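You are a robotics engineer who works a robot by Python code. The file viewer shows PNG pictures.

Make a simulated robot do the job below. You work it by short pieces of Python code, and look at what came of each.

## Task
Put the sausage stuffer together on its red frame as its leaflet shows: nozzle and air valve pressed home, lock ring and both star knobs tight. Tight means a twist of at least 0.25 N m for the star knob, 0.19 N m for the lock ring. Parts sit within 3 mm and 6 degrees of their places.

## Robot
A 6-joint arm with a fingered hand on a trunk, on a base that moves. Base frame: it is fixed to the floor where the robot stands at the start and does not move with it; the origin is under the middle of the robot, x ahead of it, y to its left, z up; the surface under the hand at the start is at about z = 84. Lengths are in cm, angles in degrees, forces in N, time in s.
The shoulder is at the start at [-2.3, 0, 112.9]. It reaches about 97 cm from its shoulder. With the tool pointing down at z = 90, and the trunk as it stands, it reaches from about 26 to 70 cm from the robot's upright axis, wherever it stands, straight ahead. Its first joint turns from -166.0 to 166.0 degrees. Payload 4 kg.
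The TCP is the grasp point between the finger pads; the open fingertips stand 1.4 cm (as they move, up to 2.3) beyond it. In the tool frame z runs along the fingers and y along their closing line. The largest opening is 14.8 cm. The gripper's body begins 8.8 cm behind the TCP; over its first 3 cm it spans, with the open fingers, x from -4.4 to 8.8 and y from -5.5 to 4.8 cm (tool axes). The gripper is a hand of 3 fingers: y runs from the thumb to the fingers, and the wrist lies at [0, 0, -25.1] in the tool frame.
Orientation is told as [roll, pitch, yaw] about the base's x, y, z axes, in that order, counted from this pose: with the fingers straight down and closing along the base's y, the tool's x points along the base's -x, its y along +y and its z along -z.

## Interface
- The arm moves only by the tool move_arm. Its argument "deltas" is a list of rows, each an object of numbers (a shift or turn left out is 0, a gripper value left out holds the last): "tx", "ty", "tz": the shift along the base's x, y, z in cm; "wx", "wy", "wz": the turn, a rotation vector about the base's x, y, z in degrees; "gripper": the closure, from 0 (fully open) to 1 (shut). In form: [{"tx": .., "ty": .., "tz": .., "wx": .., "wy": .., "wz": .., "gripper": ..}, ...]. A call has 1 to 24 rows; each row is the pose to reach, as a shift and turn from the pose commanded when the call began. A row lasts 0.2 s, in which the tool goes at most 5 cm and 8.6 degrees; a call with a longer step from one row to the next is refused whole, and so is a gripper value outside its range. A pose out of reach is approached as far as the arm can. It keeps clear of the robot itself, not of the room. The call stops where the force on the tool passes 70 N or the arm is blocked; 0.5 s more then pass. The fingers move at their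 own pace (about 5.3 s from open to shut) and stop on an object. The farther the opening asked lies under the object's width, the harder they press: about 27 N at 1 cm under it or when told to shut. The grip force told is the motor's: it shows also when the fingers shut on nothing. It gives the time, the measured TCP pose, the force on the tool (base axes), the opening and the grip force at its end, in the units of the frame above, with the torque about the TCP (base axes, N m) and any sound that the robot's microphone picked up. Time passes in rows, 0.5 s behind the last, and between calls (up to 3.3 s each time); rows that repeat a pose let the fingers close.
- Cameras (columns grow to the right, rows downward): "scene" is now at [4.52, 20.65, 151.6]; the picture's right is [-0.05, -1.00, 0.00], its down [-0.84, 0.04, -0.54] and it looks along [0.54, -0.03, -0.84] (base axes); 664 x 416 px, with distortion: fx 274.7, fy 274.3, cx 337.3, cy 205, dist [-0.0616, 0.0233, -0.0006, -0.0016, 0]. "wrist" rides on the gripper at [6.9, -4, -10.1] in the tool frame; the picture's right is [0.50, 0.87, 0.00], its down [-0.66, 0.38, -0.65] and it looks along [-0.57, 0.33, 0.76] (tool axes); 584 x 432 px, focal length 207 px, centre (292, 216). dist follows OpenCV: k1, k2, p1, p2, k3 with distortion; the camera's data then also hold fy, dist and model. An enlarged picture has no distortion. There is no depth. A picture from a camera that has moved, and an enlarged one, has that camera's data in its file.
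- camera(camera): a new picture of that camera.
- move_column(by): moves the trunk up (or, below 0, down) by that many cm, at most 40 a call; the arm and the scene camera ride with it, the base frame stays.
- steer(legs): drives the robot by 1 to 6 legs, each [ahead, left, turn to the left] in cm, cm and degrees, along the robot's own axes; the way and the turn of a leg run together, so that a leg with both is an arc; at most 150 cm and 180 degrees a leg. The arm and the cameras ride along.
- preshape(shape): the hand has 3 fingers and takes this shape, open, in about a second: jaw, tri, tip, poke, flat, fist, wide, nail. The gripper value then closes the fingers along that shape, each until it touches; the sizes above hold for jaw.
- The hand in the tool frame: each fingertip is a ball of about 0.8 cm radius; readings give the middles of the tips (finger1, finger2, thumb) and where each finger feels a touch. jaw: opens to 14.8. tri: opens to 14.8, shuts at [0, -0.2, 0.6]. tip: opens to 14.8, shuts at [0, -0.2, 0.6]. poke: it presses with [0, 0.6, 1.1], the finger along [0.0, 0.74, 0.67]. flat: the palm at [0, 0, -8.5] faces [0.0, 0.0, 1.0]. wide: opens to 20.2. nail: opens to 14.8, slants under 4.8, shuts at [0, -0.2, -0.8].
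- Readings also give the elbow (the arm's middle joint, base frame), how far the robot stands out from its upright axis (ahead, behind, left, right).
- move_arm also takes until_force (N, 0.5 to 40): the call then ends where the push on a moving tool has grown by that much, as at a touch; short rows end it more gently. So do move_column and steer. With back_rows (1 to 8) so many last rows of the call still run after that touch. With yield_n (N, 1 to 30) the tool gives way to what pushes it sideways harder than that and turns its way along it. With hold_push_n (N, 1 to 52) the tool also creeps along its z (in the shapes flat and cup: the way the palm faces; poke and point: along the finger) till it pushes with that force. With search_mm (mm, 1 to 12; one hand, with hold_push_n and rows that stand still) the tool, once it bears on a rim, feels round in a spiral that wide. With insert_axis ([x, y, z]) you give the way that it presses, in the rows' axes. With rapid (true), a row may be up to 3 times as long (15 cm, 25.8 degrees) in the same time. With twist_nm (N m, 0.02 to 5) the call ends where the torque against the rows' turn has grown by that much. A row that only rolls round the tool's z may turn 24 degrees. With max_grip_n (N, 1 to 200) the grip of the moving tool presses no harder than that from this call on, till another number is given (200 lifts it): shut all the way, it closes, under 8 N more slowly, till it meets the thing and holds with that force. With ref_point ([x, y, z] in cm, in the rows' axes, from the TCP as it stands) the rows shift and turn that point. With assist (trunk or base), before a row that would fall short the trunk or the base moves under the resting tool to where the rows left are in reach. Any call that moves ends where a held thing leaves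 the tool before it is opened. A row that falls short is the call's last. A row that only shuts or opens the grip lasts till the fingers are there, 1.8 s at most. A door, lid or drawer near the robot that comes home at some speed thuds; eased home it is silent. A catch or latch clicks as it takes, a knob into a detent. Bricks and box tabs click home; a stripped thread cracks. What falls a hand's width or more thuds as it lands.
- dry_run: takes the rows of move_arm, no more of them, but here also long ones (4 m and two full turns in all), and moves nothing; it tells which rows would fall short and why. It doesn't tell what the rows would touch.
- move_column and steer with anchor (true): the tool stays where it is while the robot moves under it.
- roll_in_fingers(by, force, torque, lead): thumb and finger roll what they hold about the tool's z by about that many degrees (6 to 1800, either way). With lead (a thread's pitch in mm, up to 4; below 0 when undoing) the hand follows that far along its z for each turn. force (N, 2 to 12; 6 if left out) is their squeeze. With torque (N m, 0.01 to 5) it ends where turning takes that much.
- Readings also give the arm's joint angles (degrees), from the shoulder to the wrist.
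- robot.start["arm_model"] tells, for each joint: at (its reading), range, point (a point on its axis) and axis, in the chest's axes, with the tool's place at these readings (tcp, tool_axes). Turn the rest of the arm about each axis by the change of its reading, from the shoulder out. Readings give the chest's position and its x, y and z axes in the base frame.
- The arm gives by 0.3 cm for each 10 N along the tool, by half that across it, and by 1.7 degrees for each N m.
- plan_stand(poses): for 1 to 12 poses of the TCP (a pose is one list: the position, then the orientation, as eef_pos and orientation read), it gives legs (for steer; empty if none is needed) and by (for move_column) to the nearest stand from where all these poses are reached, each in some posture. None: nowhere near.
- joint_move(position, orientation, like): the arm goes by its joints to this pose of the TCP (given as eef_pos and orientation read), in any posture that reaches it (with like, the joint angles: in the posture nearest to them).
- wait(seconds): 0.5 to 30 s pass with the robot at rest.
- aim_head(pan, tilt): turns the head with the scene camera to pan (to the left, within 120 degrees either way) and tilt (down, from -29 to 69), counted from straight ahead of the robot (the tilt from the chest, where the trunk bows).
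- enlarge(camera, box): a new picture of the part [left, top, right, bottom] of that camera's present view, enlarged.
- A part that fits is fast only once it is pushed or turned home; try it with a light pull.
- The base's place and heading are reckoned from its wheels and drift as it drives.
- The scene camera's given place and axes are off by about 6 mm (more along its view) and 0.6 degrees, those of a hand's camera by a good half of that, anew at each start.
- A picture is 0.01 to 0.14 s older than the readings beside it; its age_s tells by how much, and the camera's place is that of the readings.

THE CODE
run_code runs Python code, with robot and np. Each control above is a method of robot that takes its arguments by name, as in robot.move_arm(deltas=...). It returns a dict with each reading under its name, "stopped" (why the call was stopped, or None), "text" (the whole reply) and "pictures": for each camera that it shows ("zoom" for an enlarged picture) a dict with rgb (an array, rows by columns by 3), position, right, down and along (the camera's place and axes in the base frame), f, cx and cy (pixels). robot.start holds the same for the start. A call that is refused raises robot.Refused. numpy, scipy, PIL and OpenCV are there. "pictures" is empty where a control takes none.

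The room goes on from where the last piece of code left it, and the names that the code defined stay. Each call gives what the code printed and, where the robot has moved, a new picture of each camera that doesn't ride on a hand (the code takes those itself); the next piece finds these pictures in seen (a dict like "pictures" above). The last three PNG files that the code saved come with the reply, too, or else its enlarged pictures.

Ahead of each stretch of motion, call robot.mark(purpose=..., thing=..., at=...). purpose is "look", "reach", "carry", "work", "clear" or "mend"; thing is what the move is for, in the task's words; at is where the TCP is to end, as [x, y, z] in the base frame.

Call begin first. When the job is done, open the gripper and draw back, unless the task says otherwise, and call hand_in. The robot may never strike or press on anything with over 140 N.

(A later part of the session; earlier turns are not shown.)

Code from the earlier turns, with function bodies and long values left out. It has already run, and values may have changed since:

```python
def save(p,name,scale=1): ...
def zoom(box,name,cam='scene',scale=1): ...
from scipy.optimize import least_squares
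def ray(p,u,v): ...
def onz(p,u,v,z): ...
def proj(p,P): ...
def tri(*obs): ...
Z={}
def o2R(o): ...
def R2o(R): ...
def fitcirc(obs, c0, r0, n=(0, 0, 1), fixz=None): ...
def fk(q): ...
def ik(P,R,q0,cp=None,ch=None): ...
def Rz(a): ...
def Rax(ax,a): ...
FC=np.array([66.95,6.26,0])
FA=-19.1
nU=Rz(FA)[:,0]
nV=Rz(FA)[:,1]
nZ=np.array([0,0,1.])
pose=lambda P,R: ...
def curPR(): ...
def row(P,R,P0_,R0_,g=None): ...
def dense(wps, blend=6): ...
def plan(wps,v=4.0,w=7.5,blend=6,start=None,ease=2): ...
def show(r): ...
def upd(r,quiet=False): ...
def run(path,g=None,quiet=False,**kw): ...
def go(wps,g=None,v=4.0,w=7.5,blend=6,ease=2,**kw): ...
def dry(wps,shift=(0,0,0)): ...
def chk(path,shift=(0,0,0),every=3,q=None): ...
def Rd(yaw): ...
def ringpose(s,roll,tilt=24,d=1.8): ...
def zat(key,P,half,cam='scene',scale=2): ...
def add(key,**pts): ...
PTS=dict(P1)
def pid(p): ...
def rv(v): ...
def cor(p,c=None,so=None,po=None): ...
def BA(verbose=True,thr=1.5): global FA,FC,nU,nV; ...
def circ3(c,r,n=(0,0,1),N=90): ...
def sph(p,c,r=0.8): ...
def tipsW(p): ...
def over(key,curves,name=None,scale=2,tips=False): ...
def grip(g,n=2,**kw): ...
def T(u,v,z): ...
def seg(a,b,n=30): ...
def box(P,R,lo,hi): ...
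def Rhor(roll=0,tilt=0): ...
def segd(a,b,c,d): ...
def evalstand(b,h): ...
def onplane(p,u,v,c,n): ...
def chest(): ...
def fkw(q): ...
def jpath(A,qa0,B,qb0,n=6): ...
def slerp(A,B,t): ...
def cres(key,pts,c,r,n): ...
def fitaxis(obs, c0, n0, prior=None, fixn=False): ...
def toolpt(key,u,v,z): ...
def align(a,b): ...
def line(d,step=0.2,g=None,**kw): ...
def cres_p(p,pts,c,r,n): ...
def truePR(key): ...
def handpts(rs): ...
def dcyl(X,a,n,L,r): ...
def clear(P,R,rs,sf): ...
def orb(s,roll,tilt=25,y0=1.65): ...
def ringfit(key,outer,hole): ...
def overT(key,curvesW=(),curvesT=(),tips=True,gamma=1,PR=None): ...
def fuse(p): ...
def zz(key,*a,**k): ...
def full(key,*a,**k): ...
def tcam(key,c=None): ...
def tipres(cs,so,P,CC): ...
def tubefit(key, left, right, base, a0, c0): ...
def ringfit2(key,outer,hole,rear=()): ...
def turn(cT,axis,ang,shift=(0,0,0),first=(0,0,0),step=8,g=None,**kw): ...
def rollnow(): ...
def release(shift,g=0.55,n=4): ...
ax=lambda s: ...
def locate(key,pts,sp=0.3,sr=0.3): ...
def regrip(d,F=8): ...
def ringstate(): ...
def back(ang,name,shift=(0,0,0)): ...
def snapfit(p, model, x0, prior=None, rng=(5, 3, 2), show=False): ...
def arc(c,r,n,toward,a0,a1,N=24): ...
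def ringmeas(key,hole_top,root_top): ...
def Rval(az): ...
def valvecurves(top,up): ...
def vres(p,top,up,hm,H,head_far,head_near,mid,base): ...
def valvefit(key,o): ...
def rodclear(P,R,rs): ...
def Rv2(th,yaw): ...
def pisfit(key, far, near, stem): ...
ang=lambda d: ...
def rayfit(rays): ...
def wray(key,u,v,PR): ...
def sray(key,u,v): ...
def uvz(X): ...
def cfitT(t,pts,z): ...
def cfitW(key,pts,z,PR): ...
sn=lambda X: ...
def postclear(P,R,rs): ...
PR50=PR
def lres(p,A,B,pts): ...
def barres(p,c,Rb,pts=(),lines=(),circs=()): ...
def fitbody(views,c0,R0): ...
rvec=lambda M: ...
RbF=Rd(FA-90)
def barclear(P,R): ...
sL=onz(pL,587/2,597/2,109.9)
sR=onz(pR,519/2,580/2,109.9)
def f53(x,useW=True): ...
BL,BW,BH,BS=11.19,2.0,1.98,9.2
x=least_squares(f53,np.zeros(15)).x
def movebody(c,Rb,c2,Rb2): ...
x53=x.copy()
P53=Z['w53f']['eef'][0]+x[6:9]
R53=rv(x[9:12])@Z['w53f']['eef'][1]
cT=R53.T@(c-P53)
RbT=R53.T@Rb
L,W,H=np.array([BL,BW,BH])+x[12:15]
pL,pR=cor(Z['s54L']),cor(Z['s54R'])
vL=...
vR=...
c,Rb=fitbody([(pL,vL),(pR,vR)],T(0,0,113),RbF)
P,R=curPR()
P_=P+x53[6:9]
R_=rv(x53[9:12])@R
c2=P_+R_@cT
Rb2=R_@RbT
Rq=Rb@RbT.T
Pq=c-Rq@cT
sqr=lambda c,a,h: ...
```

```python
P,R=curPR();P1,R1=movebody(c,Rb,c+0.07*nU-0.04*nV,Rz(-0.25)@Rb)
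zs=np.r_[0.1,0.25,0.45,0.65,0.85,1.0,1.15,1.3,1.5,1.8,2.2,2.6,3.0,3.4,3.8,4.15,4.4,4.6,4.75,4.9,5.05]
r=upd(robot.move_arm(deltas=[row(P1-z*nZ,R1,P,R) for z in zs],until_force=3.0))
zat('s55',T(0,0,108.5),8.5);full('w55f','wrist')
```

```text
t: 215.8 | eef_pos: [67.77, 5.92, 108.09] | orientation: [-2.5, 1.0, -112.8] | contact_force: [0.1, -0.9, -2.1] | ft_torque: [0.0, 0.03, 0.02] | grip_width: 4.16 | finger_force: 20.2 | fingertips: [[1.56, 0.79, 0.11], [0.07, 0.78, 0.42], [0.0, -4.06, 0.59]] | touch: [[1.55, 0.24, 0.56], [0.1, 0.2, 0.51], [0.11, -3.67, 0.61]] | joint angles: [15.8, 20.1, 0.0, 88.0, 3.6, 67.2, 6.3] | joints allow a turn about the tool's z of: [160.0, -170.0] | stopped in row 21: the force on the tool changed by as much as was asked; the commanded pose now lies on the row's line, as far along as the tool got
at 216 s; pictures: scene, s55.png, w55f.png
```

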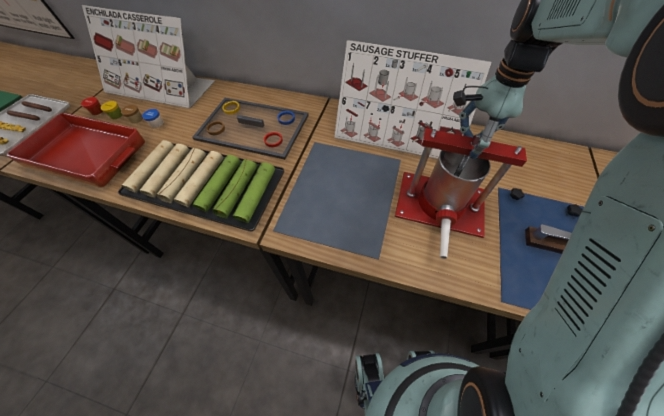

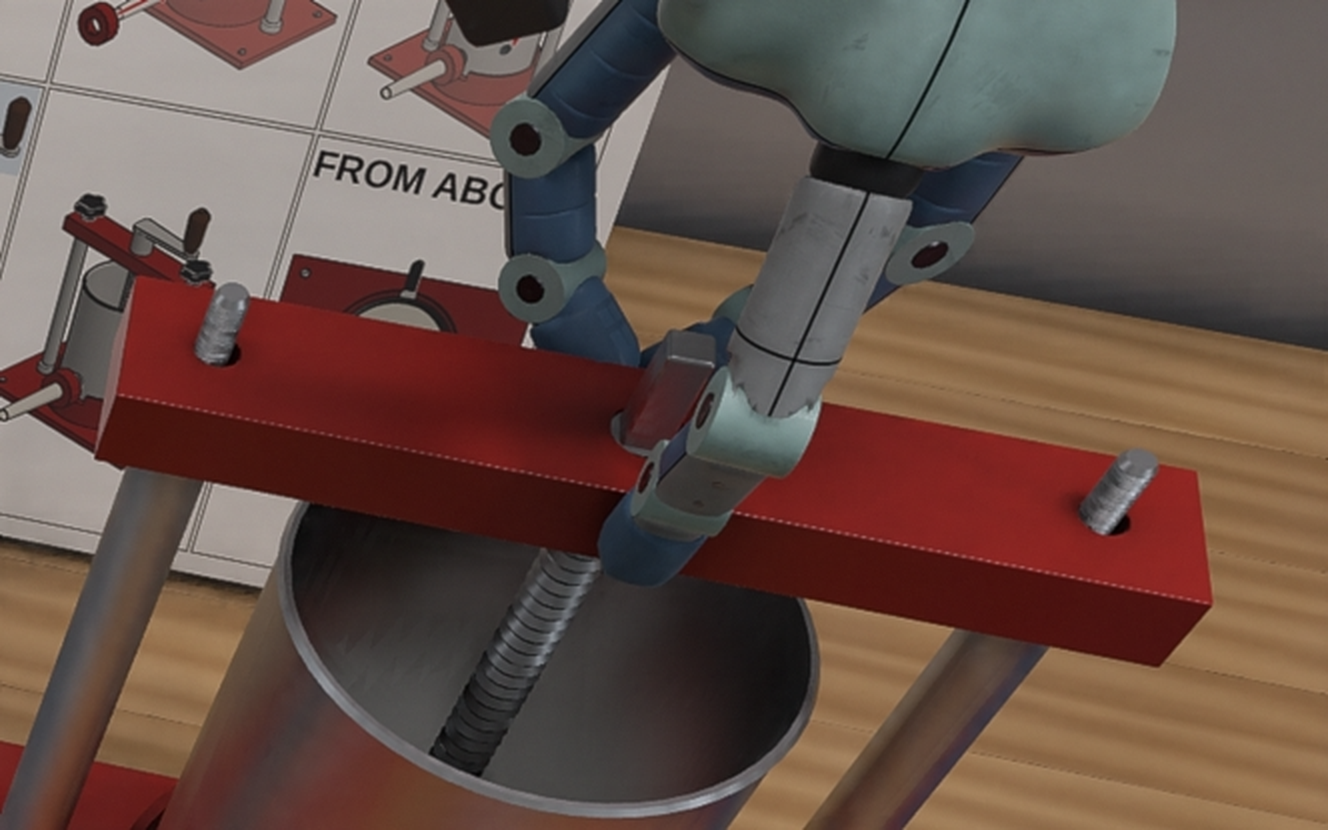

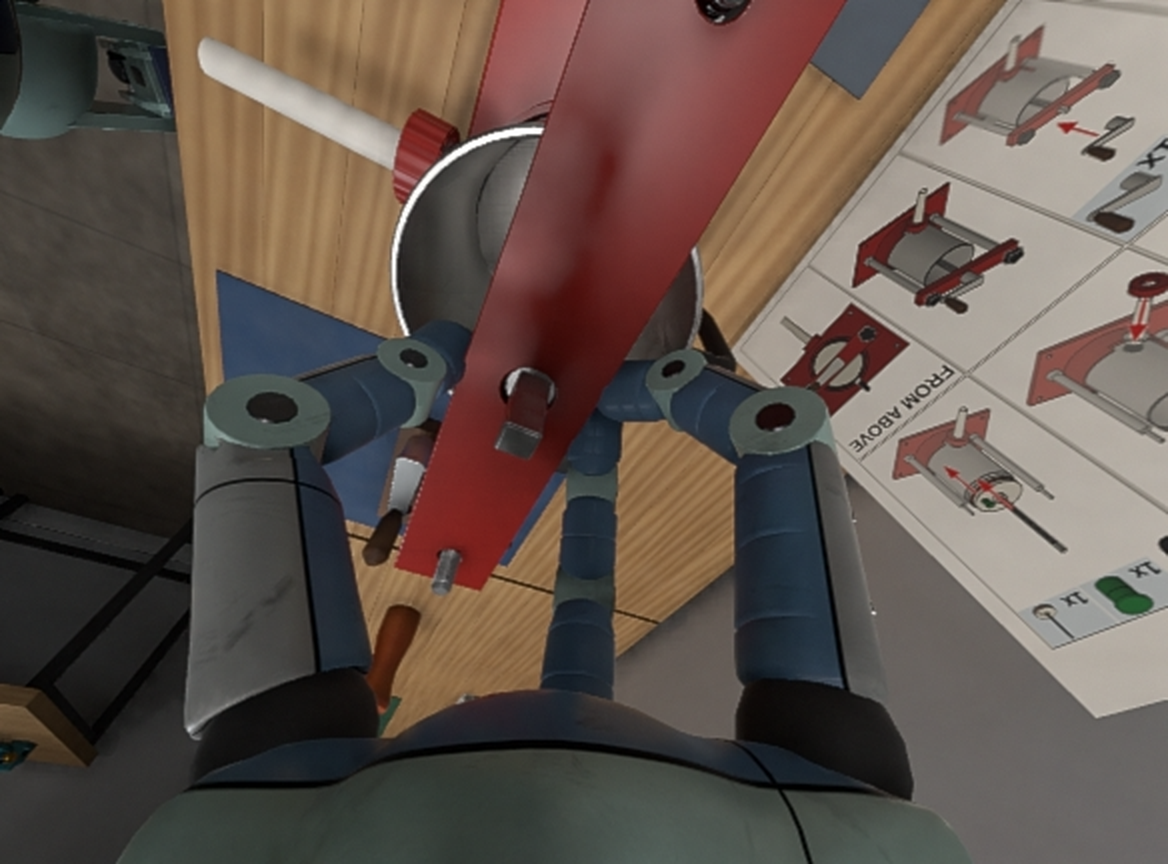

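```python
def wcam(key,PR):
    t=dict(tcam(key));P,R=PR;t['position']=P+R@t['position']
    for k in ('right','down','along'): t[k]=R@t[k]
    return t
def star(c,r0,a,ph,N=100,R=np.eye(3)):
    t=np.linspace(0,2*np.pi,N);r=r0*(1+a*np.cos(5*(t-np.radians(ph))));return np.array(c)+np.stack([r*np.cos(t),r*np.sin(t),0*t],1)@R.T
def starres(p,pts,c,r0,a,ph):
    X=np.array([onz(p,u/2,v/2,c[2]) for u,v in pts])-c;return np.hypot(X[:,0],X[:,1])-r0*(1+a*np.cos(5*(np.arctan2(X[:,1],X[:,0])-np.radians(ph))))
k1w=[(272,503),(310,485),(380,487),(440,490),(500,480),(560,477),(620,495),(665,535),(705,568),(760,602),(800,645),(780,673),(725,690),(690,725),(630,746),(560,735),(490,708),(400,692),(330,668),(300,630),(302,585),(280,540)]
k1s=[(130,222),(150,217),(190,230),(240,232),(266,260),(280,290),(301,320),(285,338),(250,345),(215,361),(180,340),(150,318),(113,292),(128,255)]
k2s=[(1024,482),(1045,470),(1075,470),(1105,462),(1145,480),(1180,517),(1220,545),(1220,572),(1193,590),(1170,615),(1130,600),(1090,580),(1050,560),(1040,520)]
k2w=[(1,575),(50,593),(100,615),(130,650),(135,680),(152,708)]
ps=cor(Z['s48k']);KN={}
for n,w_,kw_,ks_ in (('knob1','w50k',k1w,k1s),('knob2','w50c',k2w,k2s)):
    pw=wcam(w_,PR50)
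    ss=[least_squares(lambda x:np.r_[starres(pw,kw_,x[:3],*x[3:]),starres(ps,ks_,x[:3],*x[3:])],np.r_[PTS[n],1.7,.08,ph],bounds=([-99]*4+[0,-99],[200]*4+[1,200])) for ph in (0,24,48)]
    s=min(ss,key=lambda s:s.cost);KN[n]=s.x;print(n,s.x,np.abs(s.fun).max())
x=KN['knob1'];pw=wcam('w50k',PR50)
c_,r_,e=cfitW('w50k',[(522,278),(560,254),(620,247),(700,268),(760,305),(781,345)],84.05,PR50);print(c_,r_,e)
overT('w50k',[star(x[:3],*x[3:]),star(x[:3]-[0,0,.3],x[3]*1.12,*x[4:]),star(x[:3]-[0,0,.9],x[3]*1.12,*x[4:]),star(x[:3]-[0,0,1.3],x[3]*.95,*x[4:]),circ3(np.r_[x[:2],84.05],.95)],[],False,.55,PR50)
```

```text
knob1 [ 67.772 -15.835  86.515   1.617   0.115  20.502] 0.06434456642175657
knob2 [ 61.34  -30.803  86.514   1.583   0.11   38.263] 0.08729191901957734
[ 68.092 -15.95   84.05 ] 0.938 [-0.01  0.    0.02 -0.02  0.    0.  ]
at 216 s; pictures: w50k_o.png
```

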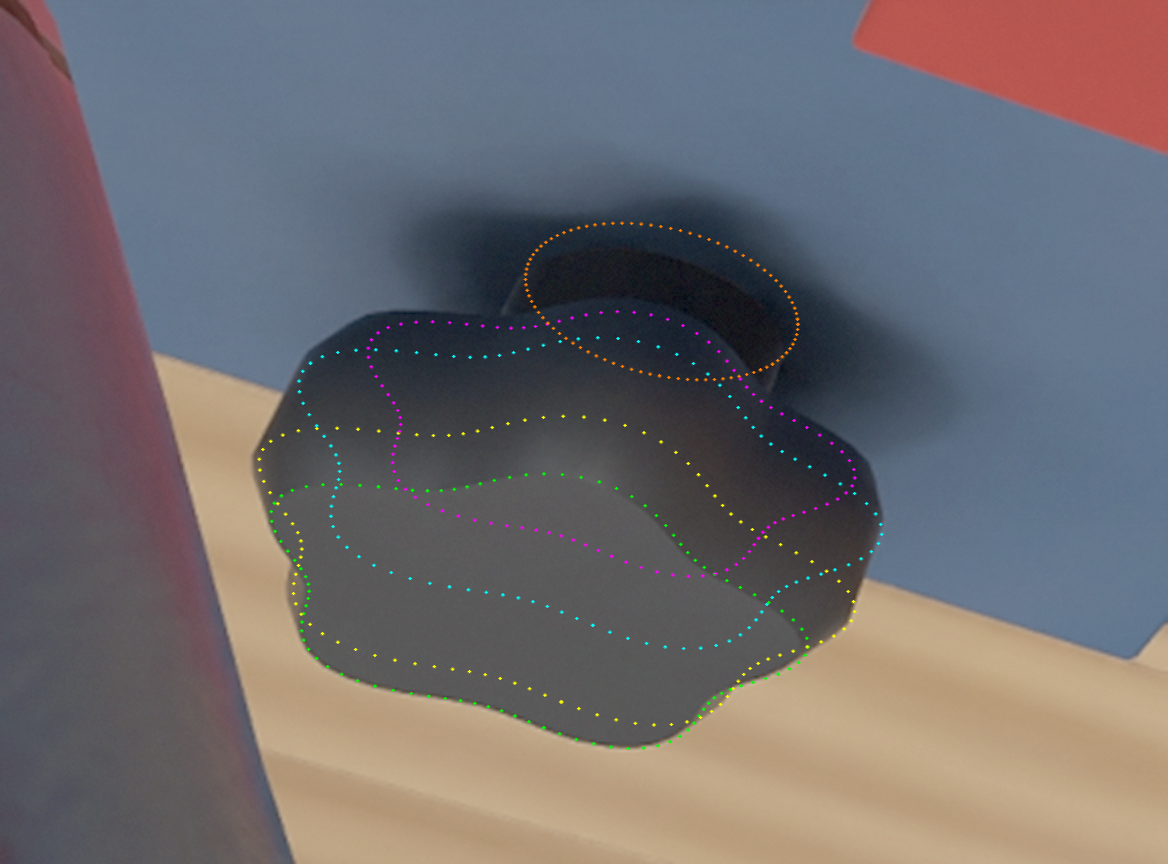

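```python
P,R=curPR();K1=np.array([67.95,-15.95,86.3]);K2=np.array([61.45,-30.95,86.3])
def boxd(X,c,Rb,h):
    q=np.abs((X-c)@Rb)-h;return np.linalg.norm(np.maximum(q,0),axis=1)+np.minimum(q.max(1),0)
def clear2(P,R,r,extra=None):
    H_=np.vstack([handpts([r]*3),[7.3,-4.2,-10.8,2.7],[0,0,-12,5.5],[0,0,-25,6.5]]+([extra] if extra is not None else []));X=P+H_[:,:3]@R.T
    return np.round([(dcyl(X,np.r_[c[:2],84],nZ,h-84,rr)-H_[:,3]).min() for c,h,rr in [(PTS['studL'],109.9,.9),(PTS['studR'],109.9,.9),(FC,110.7,.7),(FC,102.8,6.1),(PTS['crankh'],95.8,1.3)]]+[(boxd(X,T(0,0,107.3),RbF,[11.2,2,1])-H_[:,3]).min()],1)
RK=Rd(-21.5)
wps=[(P+[0,0,5.5]-0.5*nU,R),(np.array([68.3,-15.5,114.0]),Rd(-70)),(np.r_[K1[:2],89.6],RK)]
path=plan(wps,v=3.6,w=8,blend=4);chk(path,every=4)
print(np.array([clear2(*x,5.1) for x in path]).T)
```

```text
0 [ 67.6   6.  109.5] [16. 19.  0. 87.  4. 69.  6.] 0.0
   4 [ 67.8  -3.9 113.8] [ 26.  23.   0.  75.   4.  77. -23.] 0.0
   8 [ 68.3 -15.5 110.7] [ 36.  34.   0.  62.   4.  78. -62.] 0.0
   12 [ 68.1 -15.8  96.6] [ 35.  40.   0.  74.   5.  60. -91.] 0.0
   15 [ 68.  -16.   89.6] [  35.   46.    0.   76.    5.   52. -106.] 0.0
[[ 5.2  5.9  8.3 11.2 14.  17.  20.1 22.8 23.8 23.5 23.6 24.  24.4 24.9 25.  24.9]
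 [ 3.2  3.5  4.2  2.8  2.9  5.6  6.7  8.2  7.9  7.1  6.7  6.7  6.9  7.1  7.4  7.6]
 [ 2.2  2.6  3.7  4.7  6.8  9.4 12.2 14.6 15.3 14.9 15.  15.3 15.6 16.1 16.4 16.3]
 [ 5.1  7.9  9.4  9.5  9.7 10.6 12.2 13.6 13.  11.3 10.2 10.  10.2 10.7 11.  11.2]
 [30.1 31.1 30.3 28.8 26.7 24.2 22.2 20.4 18.  15.5 13.5 12.2 11.4  9.8  8.1  7.3]
 [ 0.8  2.7  4.2  4.2  4.2  5.8  6.5  7.2  6.6  5.4  4.8  5.   6.7  6.8  7.2  7.3]]
at 216 s; pictures: none, as the robot has not moved
```

```python
robot.mark(purpose='clear',thing='crossbar',at=[67.3,6.1,113.6])
r=upd(robot.move_arm(deltas=[{'gripper':0.42}]))
if r['grip_width']>7.6:
    robot.mark(purpose='reach',thing='star knob',at=[67.95,-15.95,86.3])
    path=plan(wps,v=3.6,w=8,blend=4)
    r=run(path,[0.42]*3+[0.6]*(len(path)-3))
    zat('s56',T(0,0,108.5),8.5);full('w56f','wrist');zz('w56',[215,115,365,255],'wrist')
```

```text
t: 217.3 | eef_pos: [67.63, 6.04, 108.11] | orientation: [-2.7, 1.0, -112.7] | contact_force: [-0.5, -0.1, -0.7] | mean force: [0.24, 0.02, -0.46] | ft_torque: [0.01, -0.04, 0.0] | grip_width: 8.66 | finger_force: 0.0 | fingertips: [[4.41, 2.52, 0.59], [-4.48, 2.6, 0.59], [-0.05, -5.06, 0.61]] | joint angles: [15.7, 20.1, 0.0, 88.1, 3.6, 67.2, 6.4] | joints allow a turn about the tool's z of: [160.0, -170.0]
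t: 221.1 | eef_pos: [68.14, -15.83, 89.68] | orientation: [0.6, 0.2, -21.8] | contact_force: [0.0, -0.4, 0.3] | ft_torque: [0.0, -0.04, -0.03] | grip_width: 5.85 | finger_force: 0.1 | fingertips: [[3.15, 1.93, 0.62], [-3.34, 1.92, 0.6], [0.02, -3.78, 0.68]] | joint angles: [34.8, 46.5, 0.0, 74.9, 6.0, 53.0, -105.8] | joints allow a turn about the tool's z of: [270.0, -60.0]
at 221 s; pictures: scene, s56.png, w56f.png, w56.png
```

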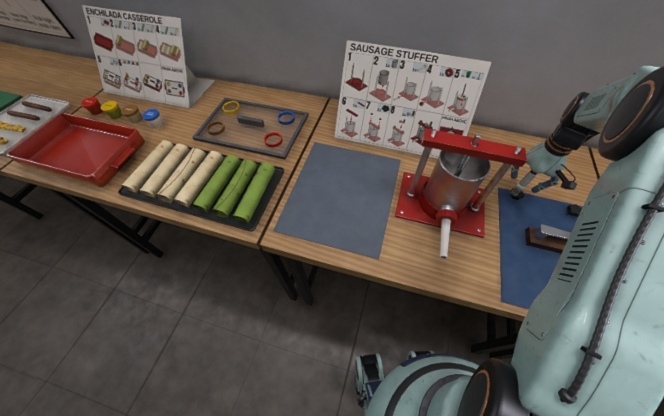

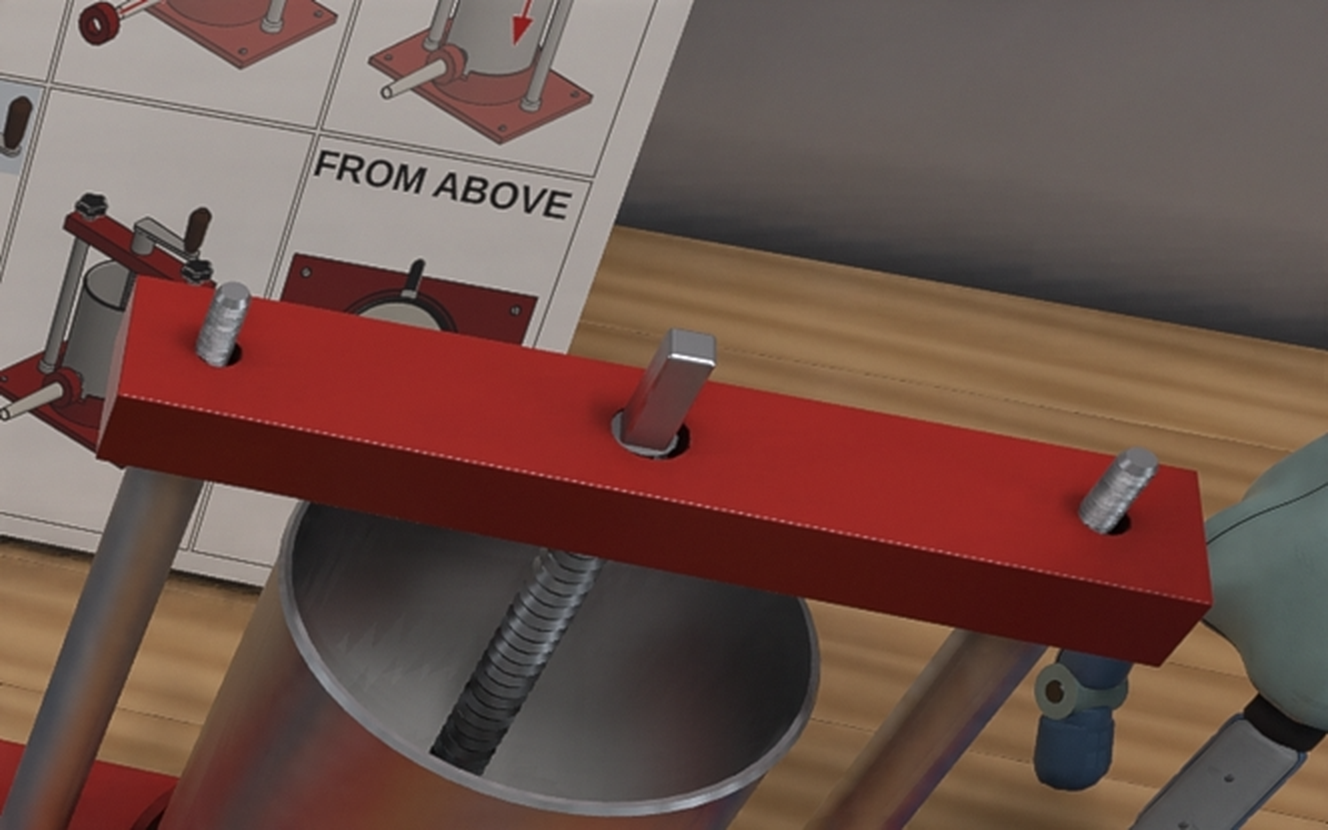

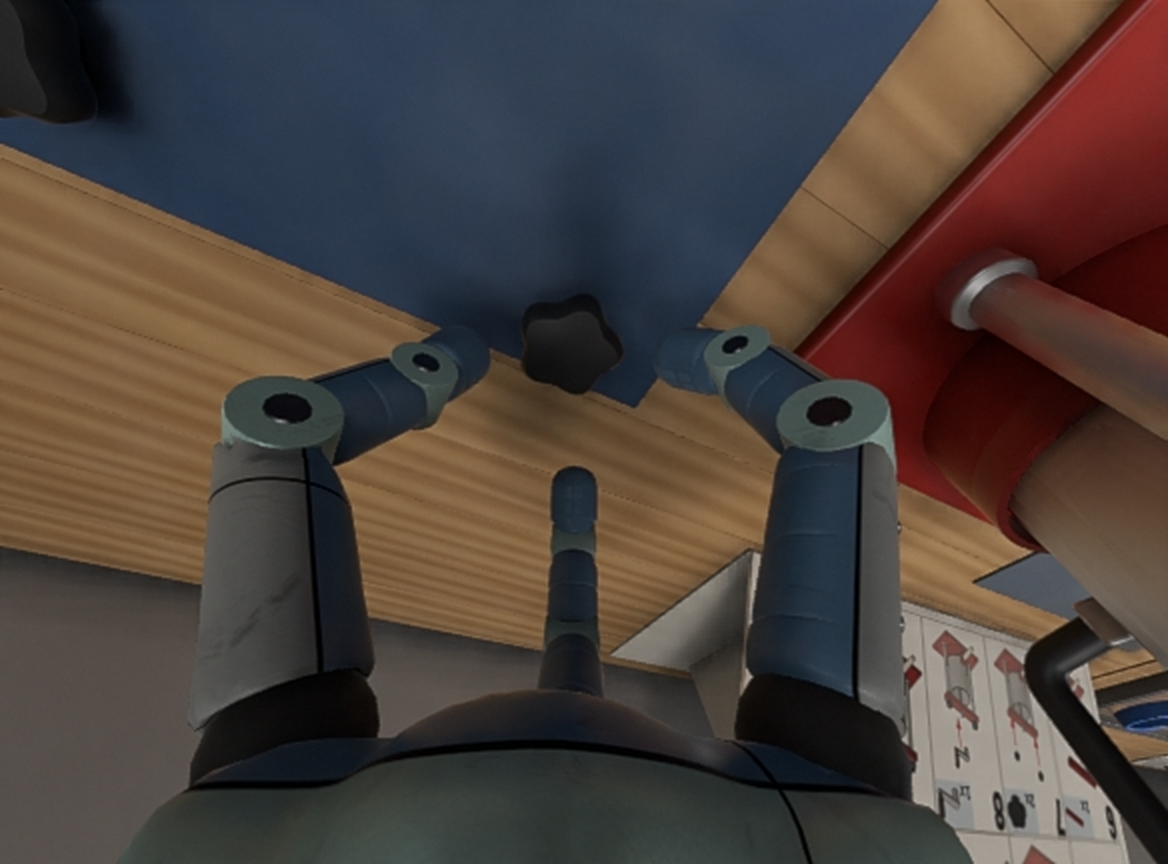

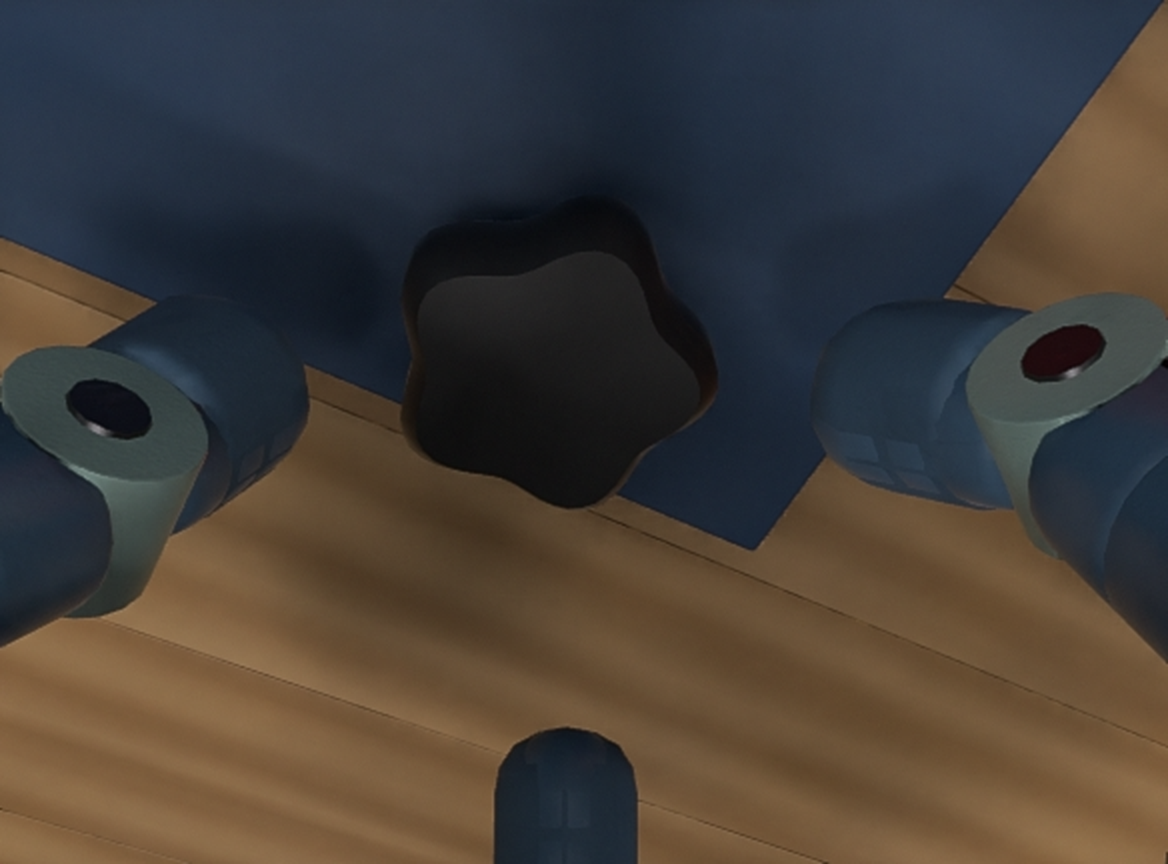

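```python
PR56=locate('w56',[('w56','matR_BL',(753,550))])
k1n=[(417,320),(428,290),(465,276),(520,274),(560,258),(600,251),(632,275),(650,318),(675,355),(699,385),(690,420),(650,446),(620,487),(577,508),(540,497),(500,478),(450,468),(420,440),(420,390),(424,365)]
pn=wcam('w56',PR56);pw=wcam('w50k',PR50)
s=least_squares(lambda x:np.r_[starres(pn,k1n,x[:3],*x[3:]),starres(pw,k1w,x[:3],*x[3:]),starres(ps,k1s,x[:3],*x[3:])],KN['knob1']);print(s.x,np.abs(s.fun).max())
t=tcam('w56')
for z in (3.1,3.3,3.5):
    s=least_squares(lambda x:starres(t,k1n,np.r_[x[:2],z],*x[2:]),[0,0,1.6,.11,-5]);print(z,s.x,np.abs(s.fun).max())
print(PR56[0],R2o(PR56[1]))
zat('s56k',K1+[0,0,1.5],5);over('s56k',[star(K1,1.63,.115,20.5)],tips=True)
```

```text
locate [-0.012  0.114  0.022  0.013 -0.     0.008] [0. 0.]
[ 67.79  -15.876  86.494   1.621   0.111  20.794] 0.10919475513876353
3.1 [ 0.3   -0.391  1.61   0.105 -7.126] 0.05158663754999915
3.3 [ 0.196 -0.34   1.634  0.105 -7.126] 0.05236802571348975
3.5 [ 0.092 -0.289  1.659  0.105 -7.126] 0.05314947575727391
[ 68.128 -15.716  89.702] [  0.612   0.205 -21.792]
at 221 s; pictures: s56k.png, s56k_o.png
```

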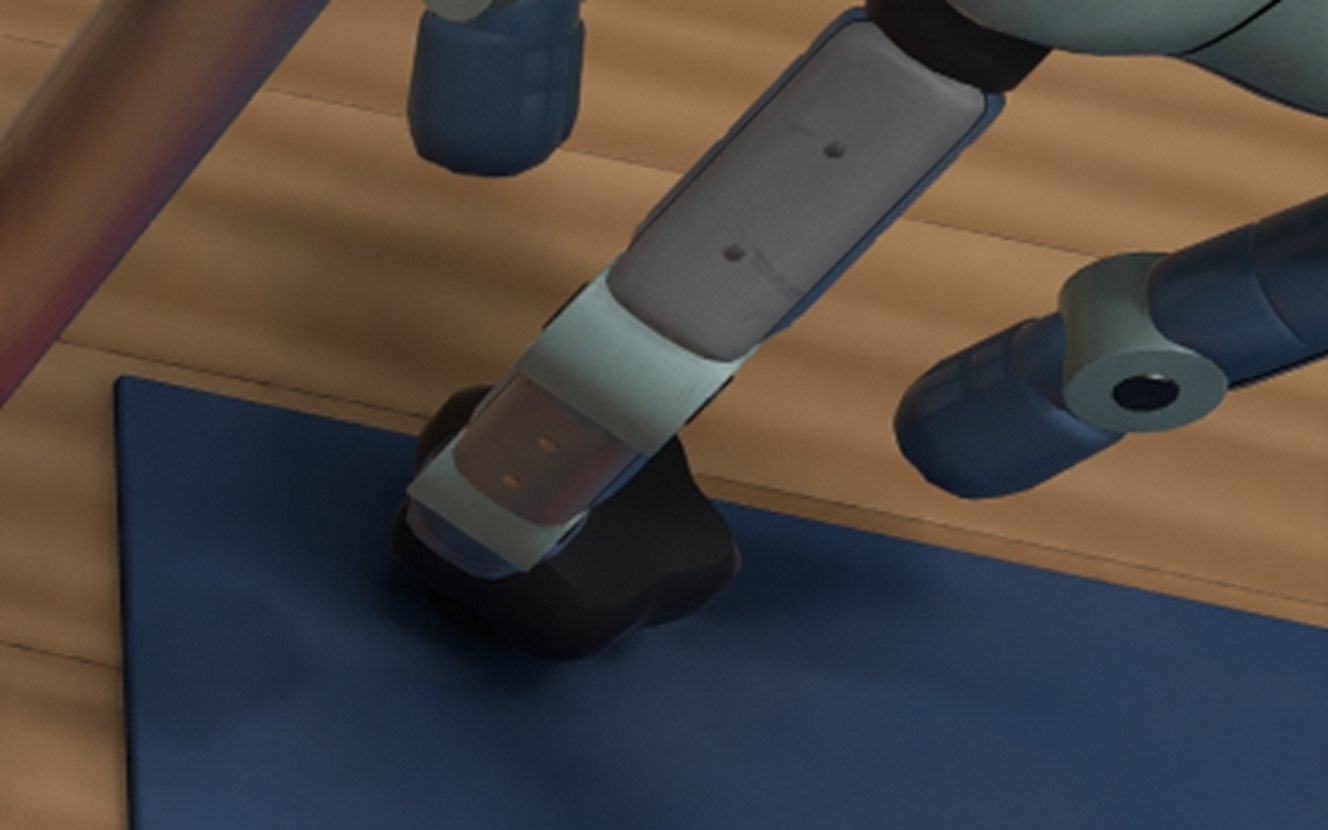

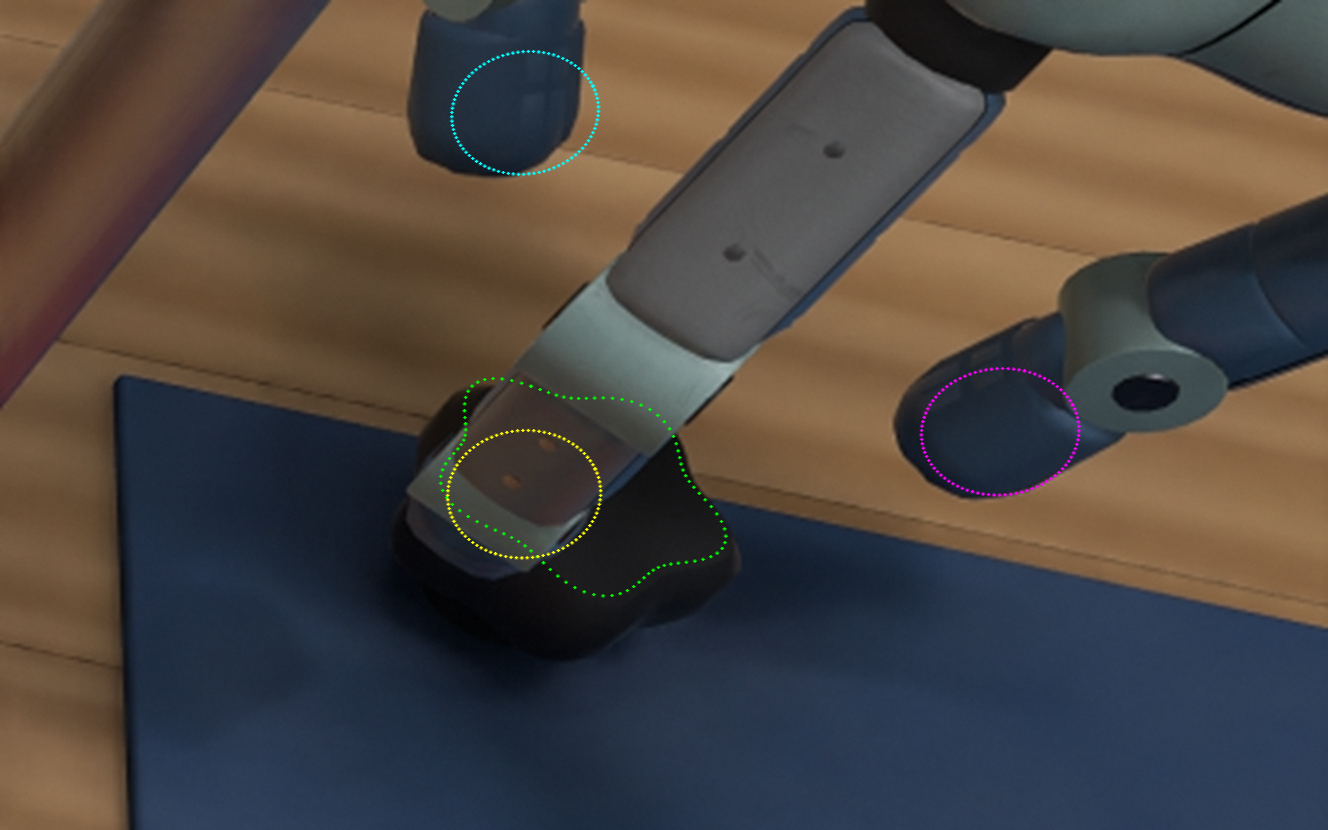

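```python
P,R=curPR();Pg=P+R@[0.34,-0.48,3.2]
r=go([(np.r_[Pg[:2],Pg[2]+1.8],RK),(Pg,RK)],v=1.1,ease=2,blend=.7,g=0.64)
r=grip(1.0,2,max_grip_n=15)
zz('w57',[215,135,365,255],'wrist');zat('s57k',K1+[0,0,1.5],5)
```

```text
t: 222.5 | eef_pos: [67.59, -16.2, 86.45] | orientation: [-0.4, 0.0, -21.2] | contact_force: [0.0, -0.2, 0.5] | ft_torque: [0.02, 0.01, 0.02] | grip_width: 5.28 | finger_force: 0.0 | fingertips: [[3.03, 1.69, 0.49], [-3.06, 1.68, 0.46], [-0.06, -3.44, 0.58]] | joint angles: [34.9, 48.8, 0.0, 76.5, 5.3, 48.6, -106.3] | joints allow a turn about the tool's z of: [280.0, -60.0]
t: 223.9 | eef_pos: [67.59, -16.19, 86.47] | orientation: [-0.4, 0.0, -21.2] | contact_force: [0.2, -0.3, -0.1] | mean force: [0.04, 0.13, 0.14] | ft_torque: [-0.03, 0.05, -0.03] | grip_width: 3.33 | finger_force: 10.9 | fingertips: [[2.22, 1.29, 0.56], [-2.1, 1.17, 0.61], [-0.08, -2.28, 0.54]] | touch: [[1.78, 0.99, 0.64], [-1.7, 0.86, 0.56], [0.01, -1.84, 0.6]] | joint angles: [34.9, 48.7, 0.0, 76.5, 5.3, 48.6, -106.3] | joints allow a turn about the tool's z of: [280.0, -60.0]
at 224 s; pictures: scene, w57.png, s57k.png
```

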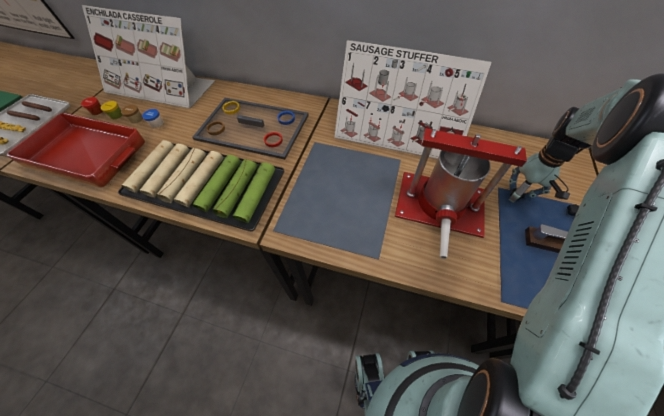

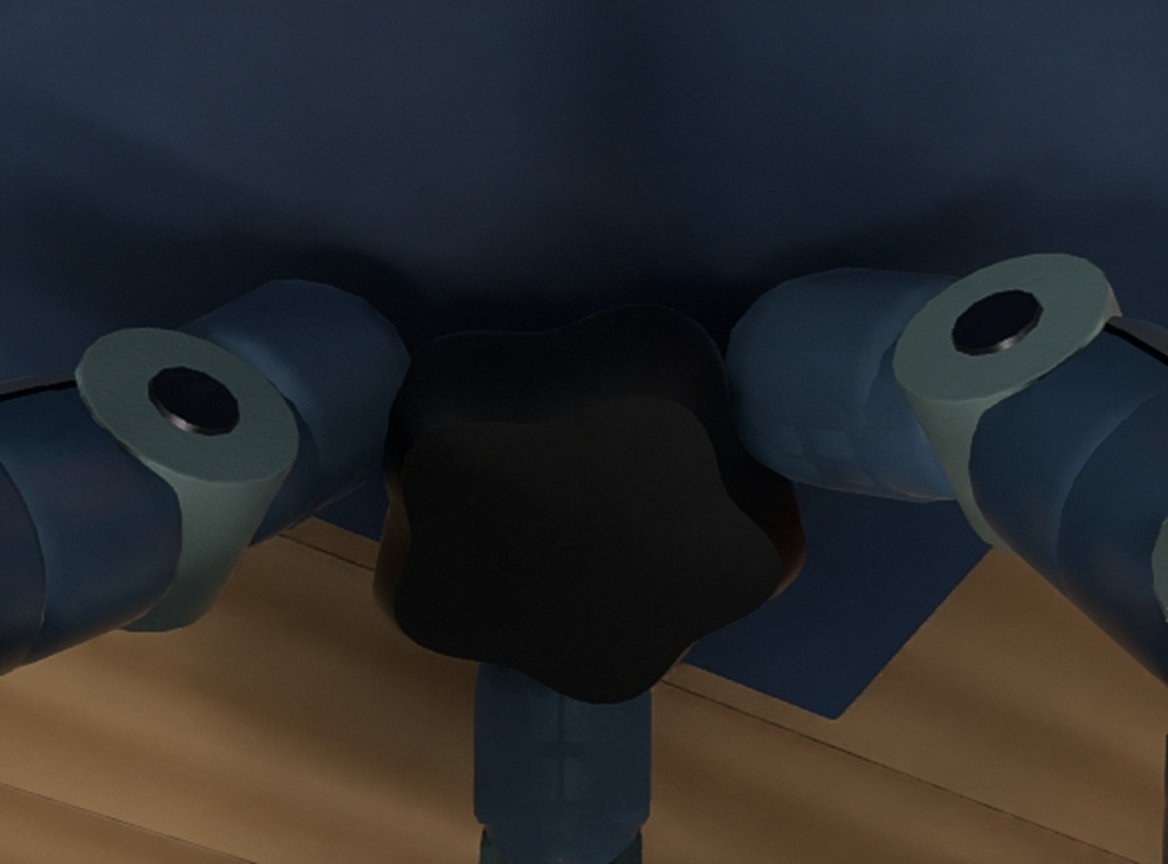

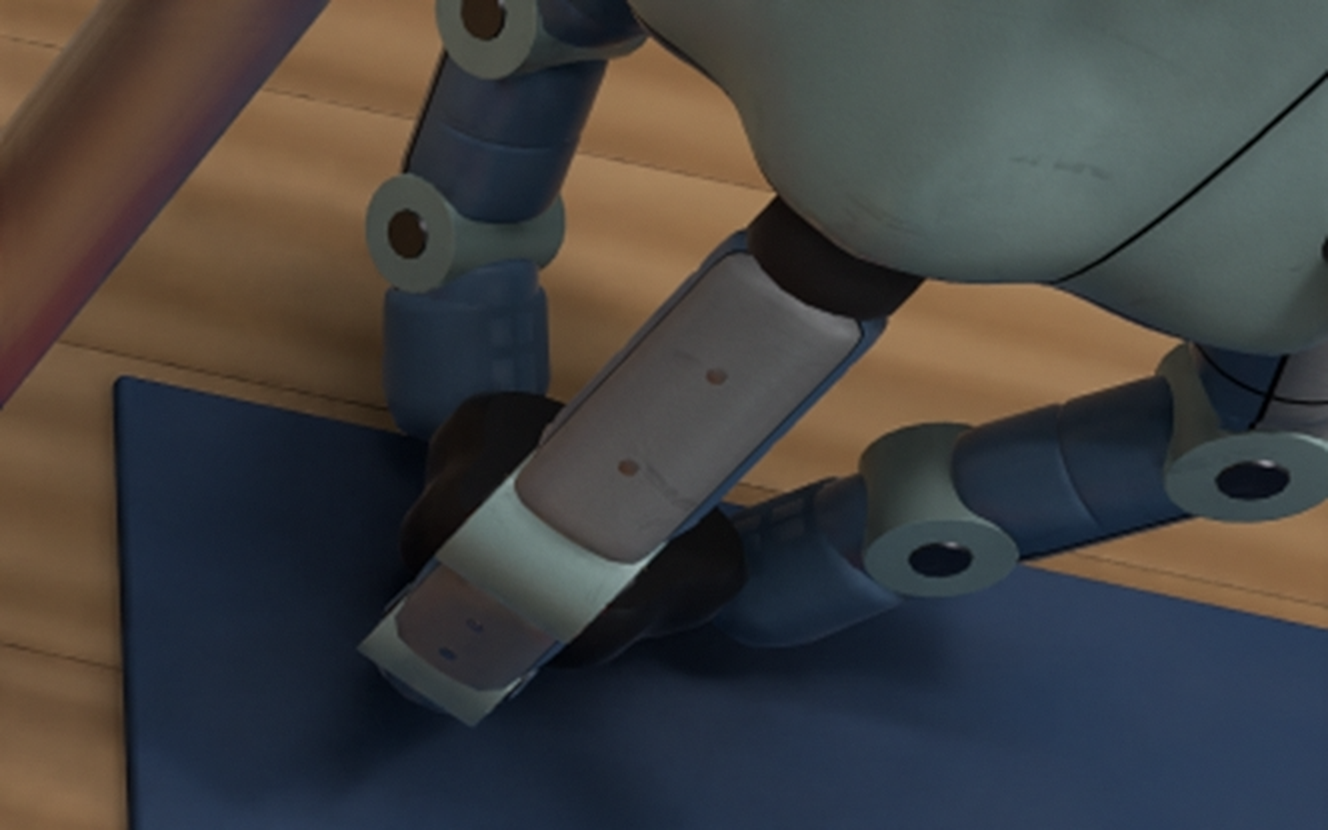

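```python
P,R=curPR();SL=PTS['studL'].copy();SR=PTS['studR'].copy()
robot.mark(purpose='carry',thing='star knob',at=[float(SL[0]),float(SL[1]),111.3])
Pe=np.r_[SL[:2]+[-.15,-.1],113.0]
wps=[(P+[0,0,5],R),(np.array([68.0,-13.5,115.5]),Rd(18)),(Pe+[0,-1,2.5],Rd(66)),(Pe,Rd(68))]
path=plan(wps,v=3.6,w=7,blend=4,ease=3);q=chk(path,every=5)
cl=np.array([clear2(*x,2.4,[0,0,1.0,1.6]) for x in path]);print(cl.T)
if cl[:-3].min()>1.4:
    r=run(path)
    full('w58f','wrist');zz('w58',[215,135,365,255],'wrist');zat('s58k',SL+[0,0,1],4)
```

```text
0 [ 67.6 -16.2  87.5] [  35.   48.    0.   76.    5.   50. -106.] 0.0
   5 [ 67.8 -14.9 102.6] [  35.   36.    0.   72.    4.   66. -123.] 0.0
   10 [ 68.2  -8.3 115.5] [  30.   26.    0.   67.    4.   81. -146.] 0.0
   15 [ 69.    8.9 115.5] [  12.   17.    0.   81.    2.   75. -157.] 0.0
   19 [ 69.3  15.8 113. ] [   4.   17.    0.   85.    0.   71. -161.] 0.0
[[24.7 24.9 25.3 25.2 24.9 24.8 25.2 25.1 24.9 23.4 20.1 16.8 13.5 10.5  7.8  5.5  3.7  2.6  1.3  0.5]
 [ 7.9  8.3  8.3  8.3  8.   8.4  8.5  9.2 10.   9.4  7.   5.1  4.5  5.1  6.9  9.4 11.9 13.4 13.9 13.8]
 [16.1 16.4 16.9 16.7 16.3 16.3 16.8 17.2 17.1 15.6 12.5  9.5  6.8  4.6  2.8  2.8  4.4  5.6  5.7  5.5]
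 [11.7 11.7 11.7 12.  12.1 12.8 13.6 14.4 15.6 15.4 13.5 11.6 10.4 10.1 10.1 10.1 10.1  9.7  8.7  8.1]
 [ 6.2  6.9  8.6 11.  13.9 16.3 17.9 19.9 22.3 24.7 26.5 28.4 30.4 32.6 34.9 37.3 39.8 41.2 41.5 41.4]
 [ 6.5  7.2  6.9  6.4  6.4  6.9  7.3  8.   9.   8.5  6.6  5.5  5.1  4.8  4.6  4.6  4.6  4.1  2.9  2.1]]
t: 228.3 | eef_pos: [69.44, 15.77, 113.31] | orientation: [0.5, -0.3, 67.7] | contact_force: [0.4, -0.2, -0.1] | ft_torque: [0.02, 0.0, 0.0] | grip_width: 3.36 | finger_force: 10.4 | fingertips: [[2.19, 1.32, 0.52], [-2.13, 1.05, 0.62], [0.08, -2.39, 0.67]] | touch: [[1.6, 1.03, 0.58], [-1.69, 0.8, 0.59], [-0.02, -1.88, 0.55]] | joint angles: [3.9, 17.0, 0.0, 83.9, 1.1, 72.2, -161.4] | joints allow a turn about the tool's z of: [330.0, -10.0]
at 228 s; pictures: scene, w58f.png, w58.png, s58k.png
```

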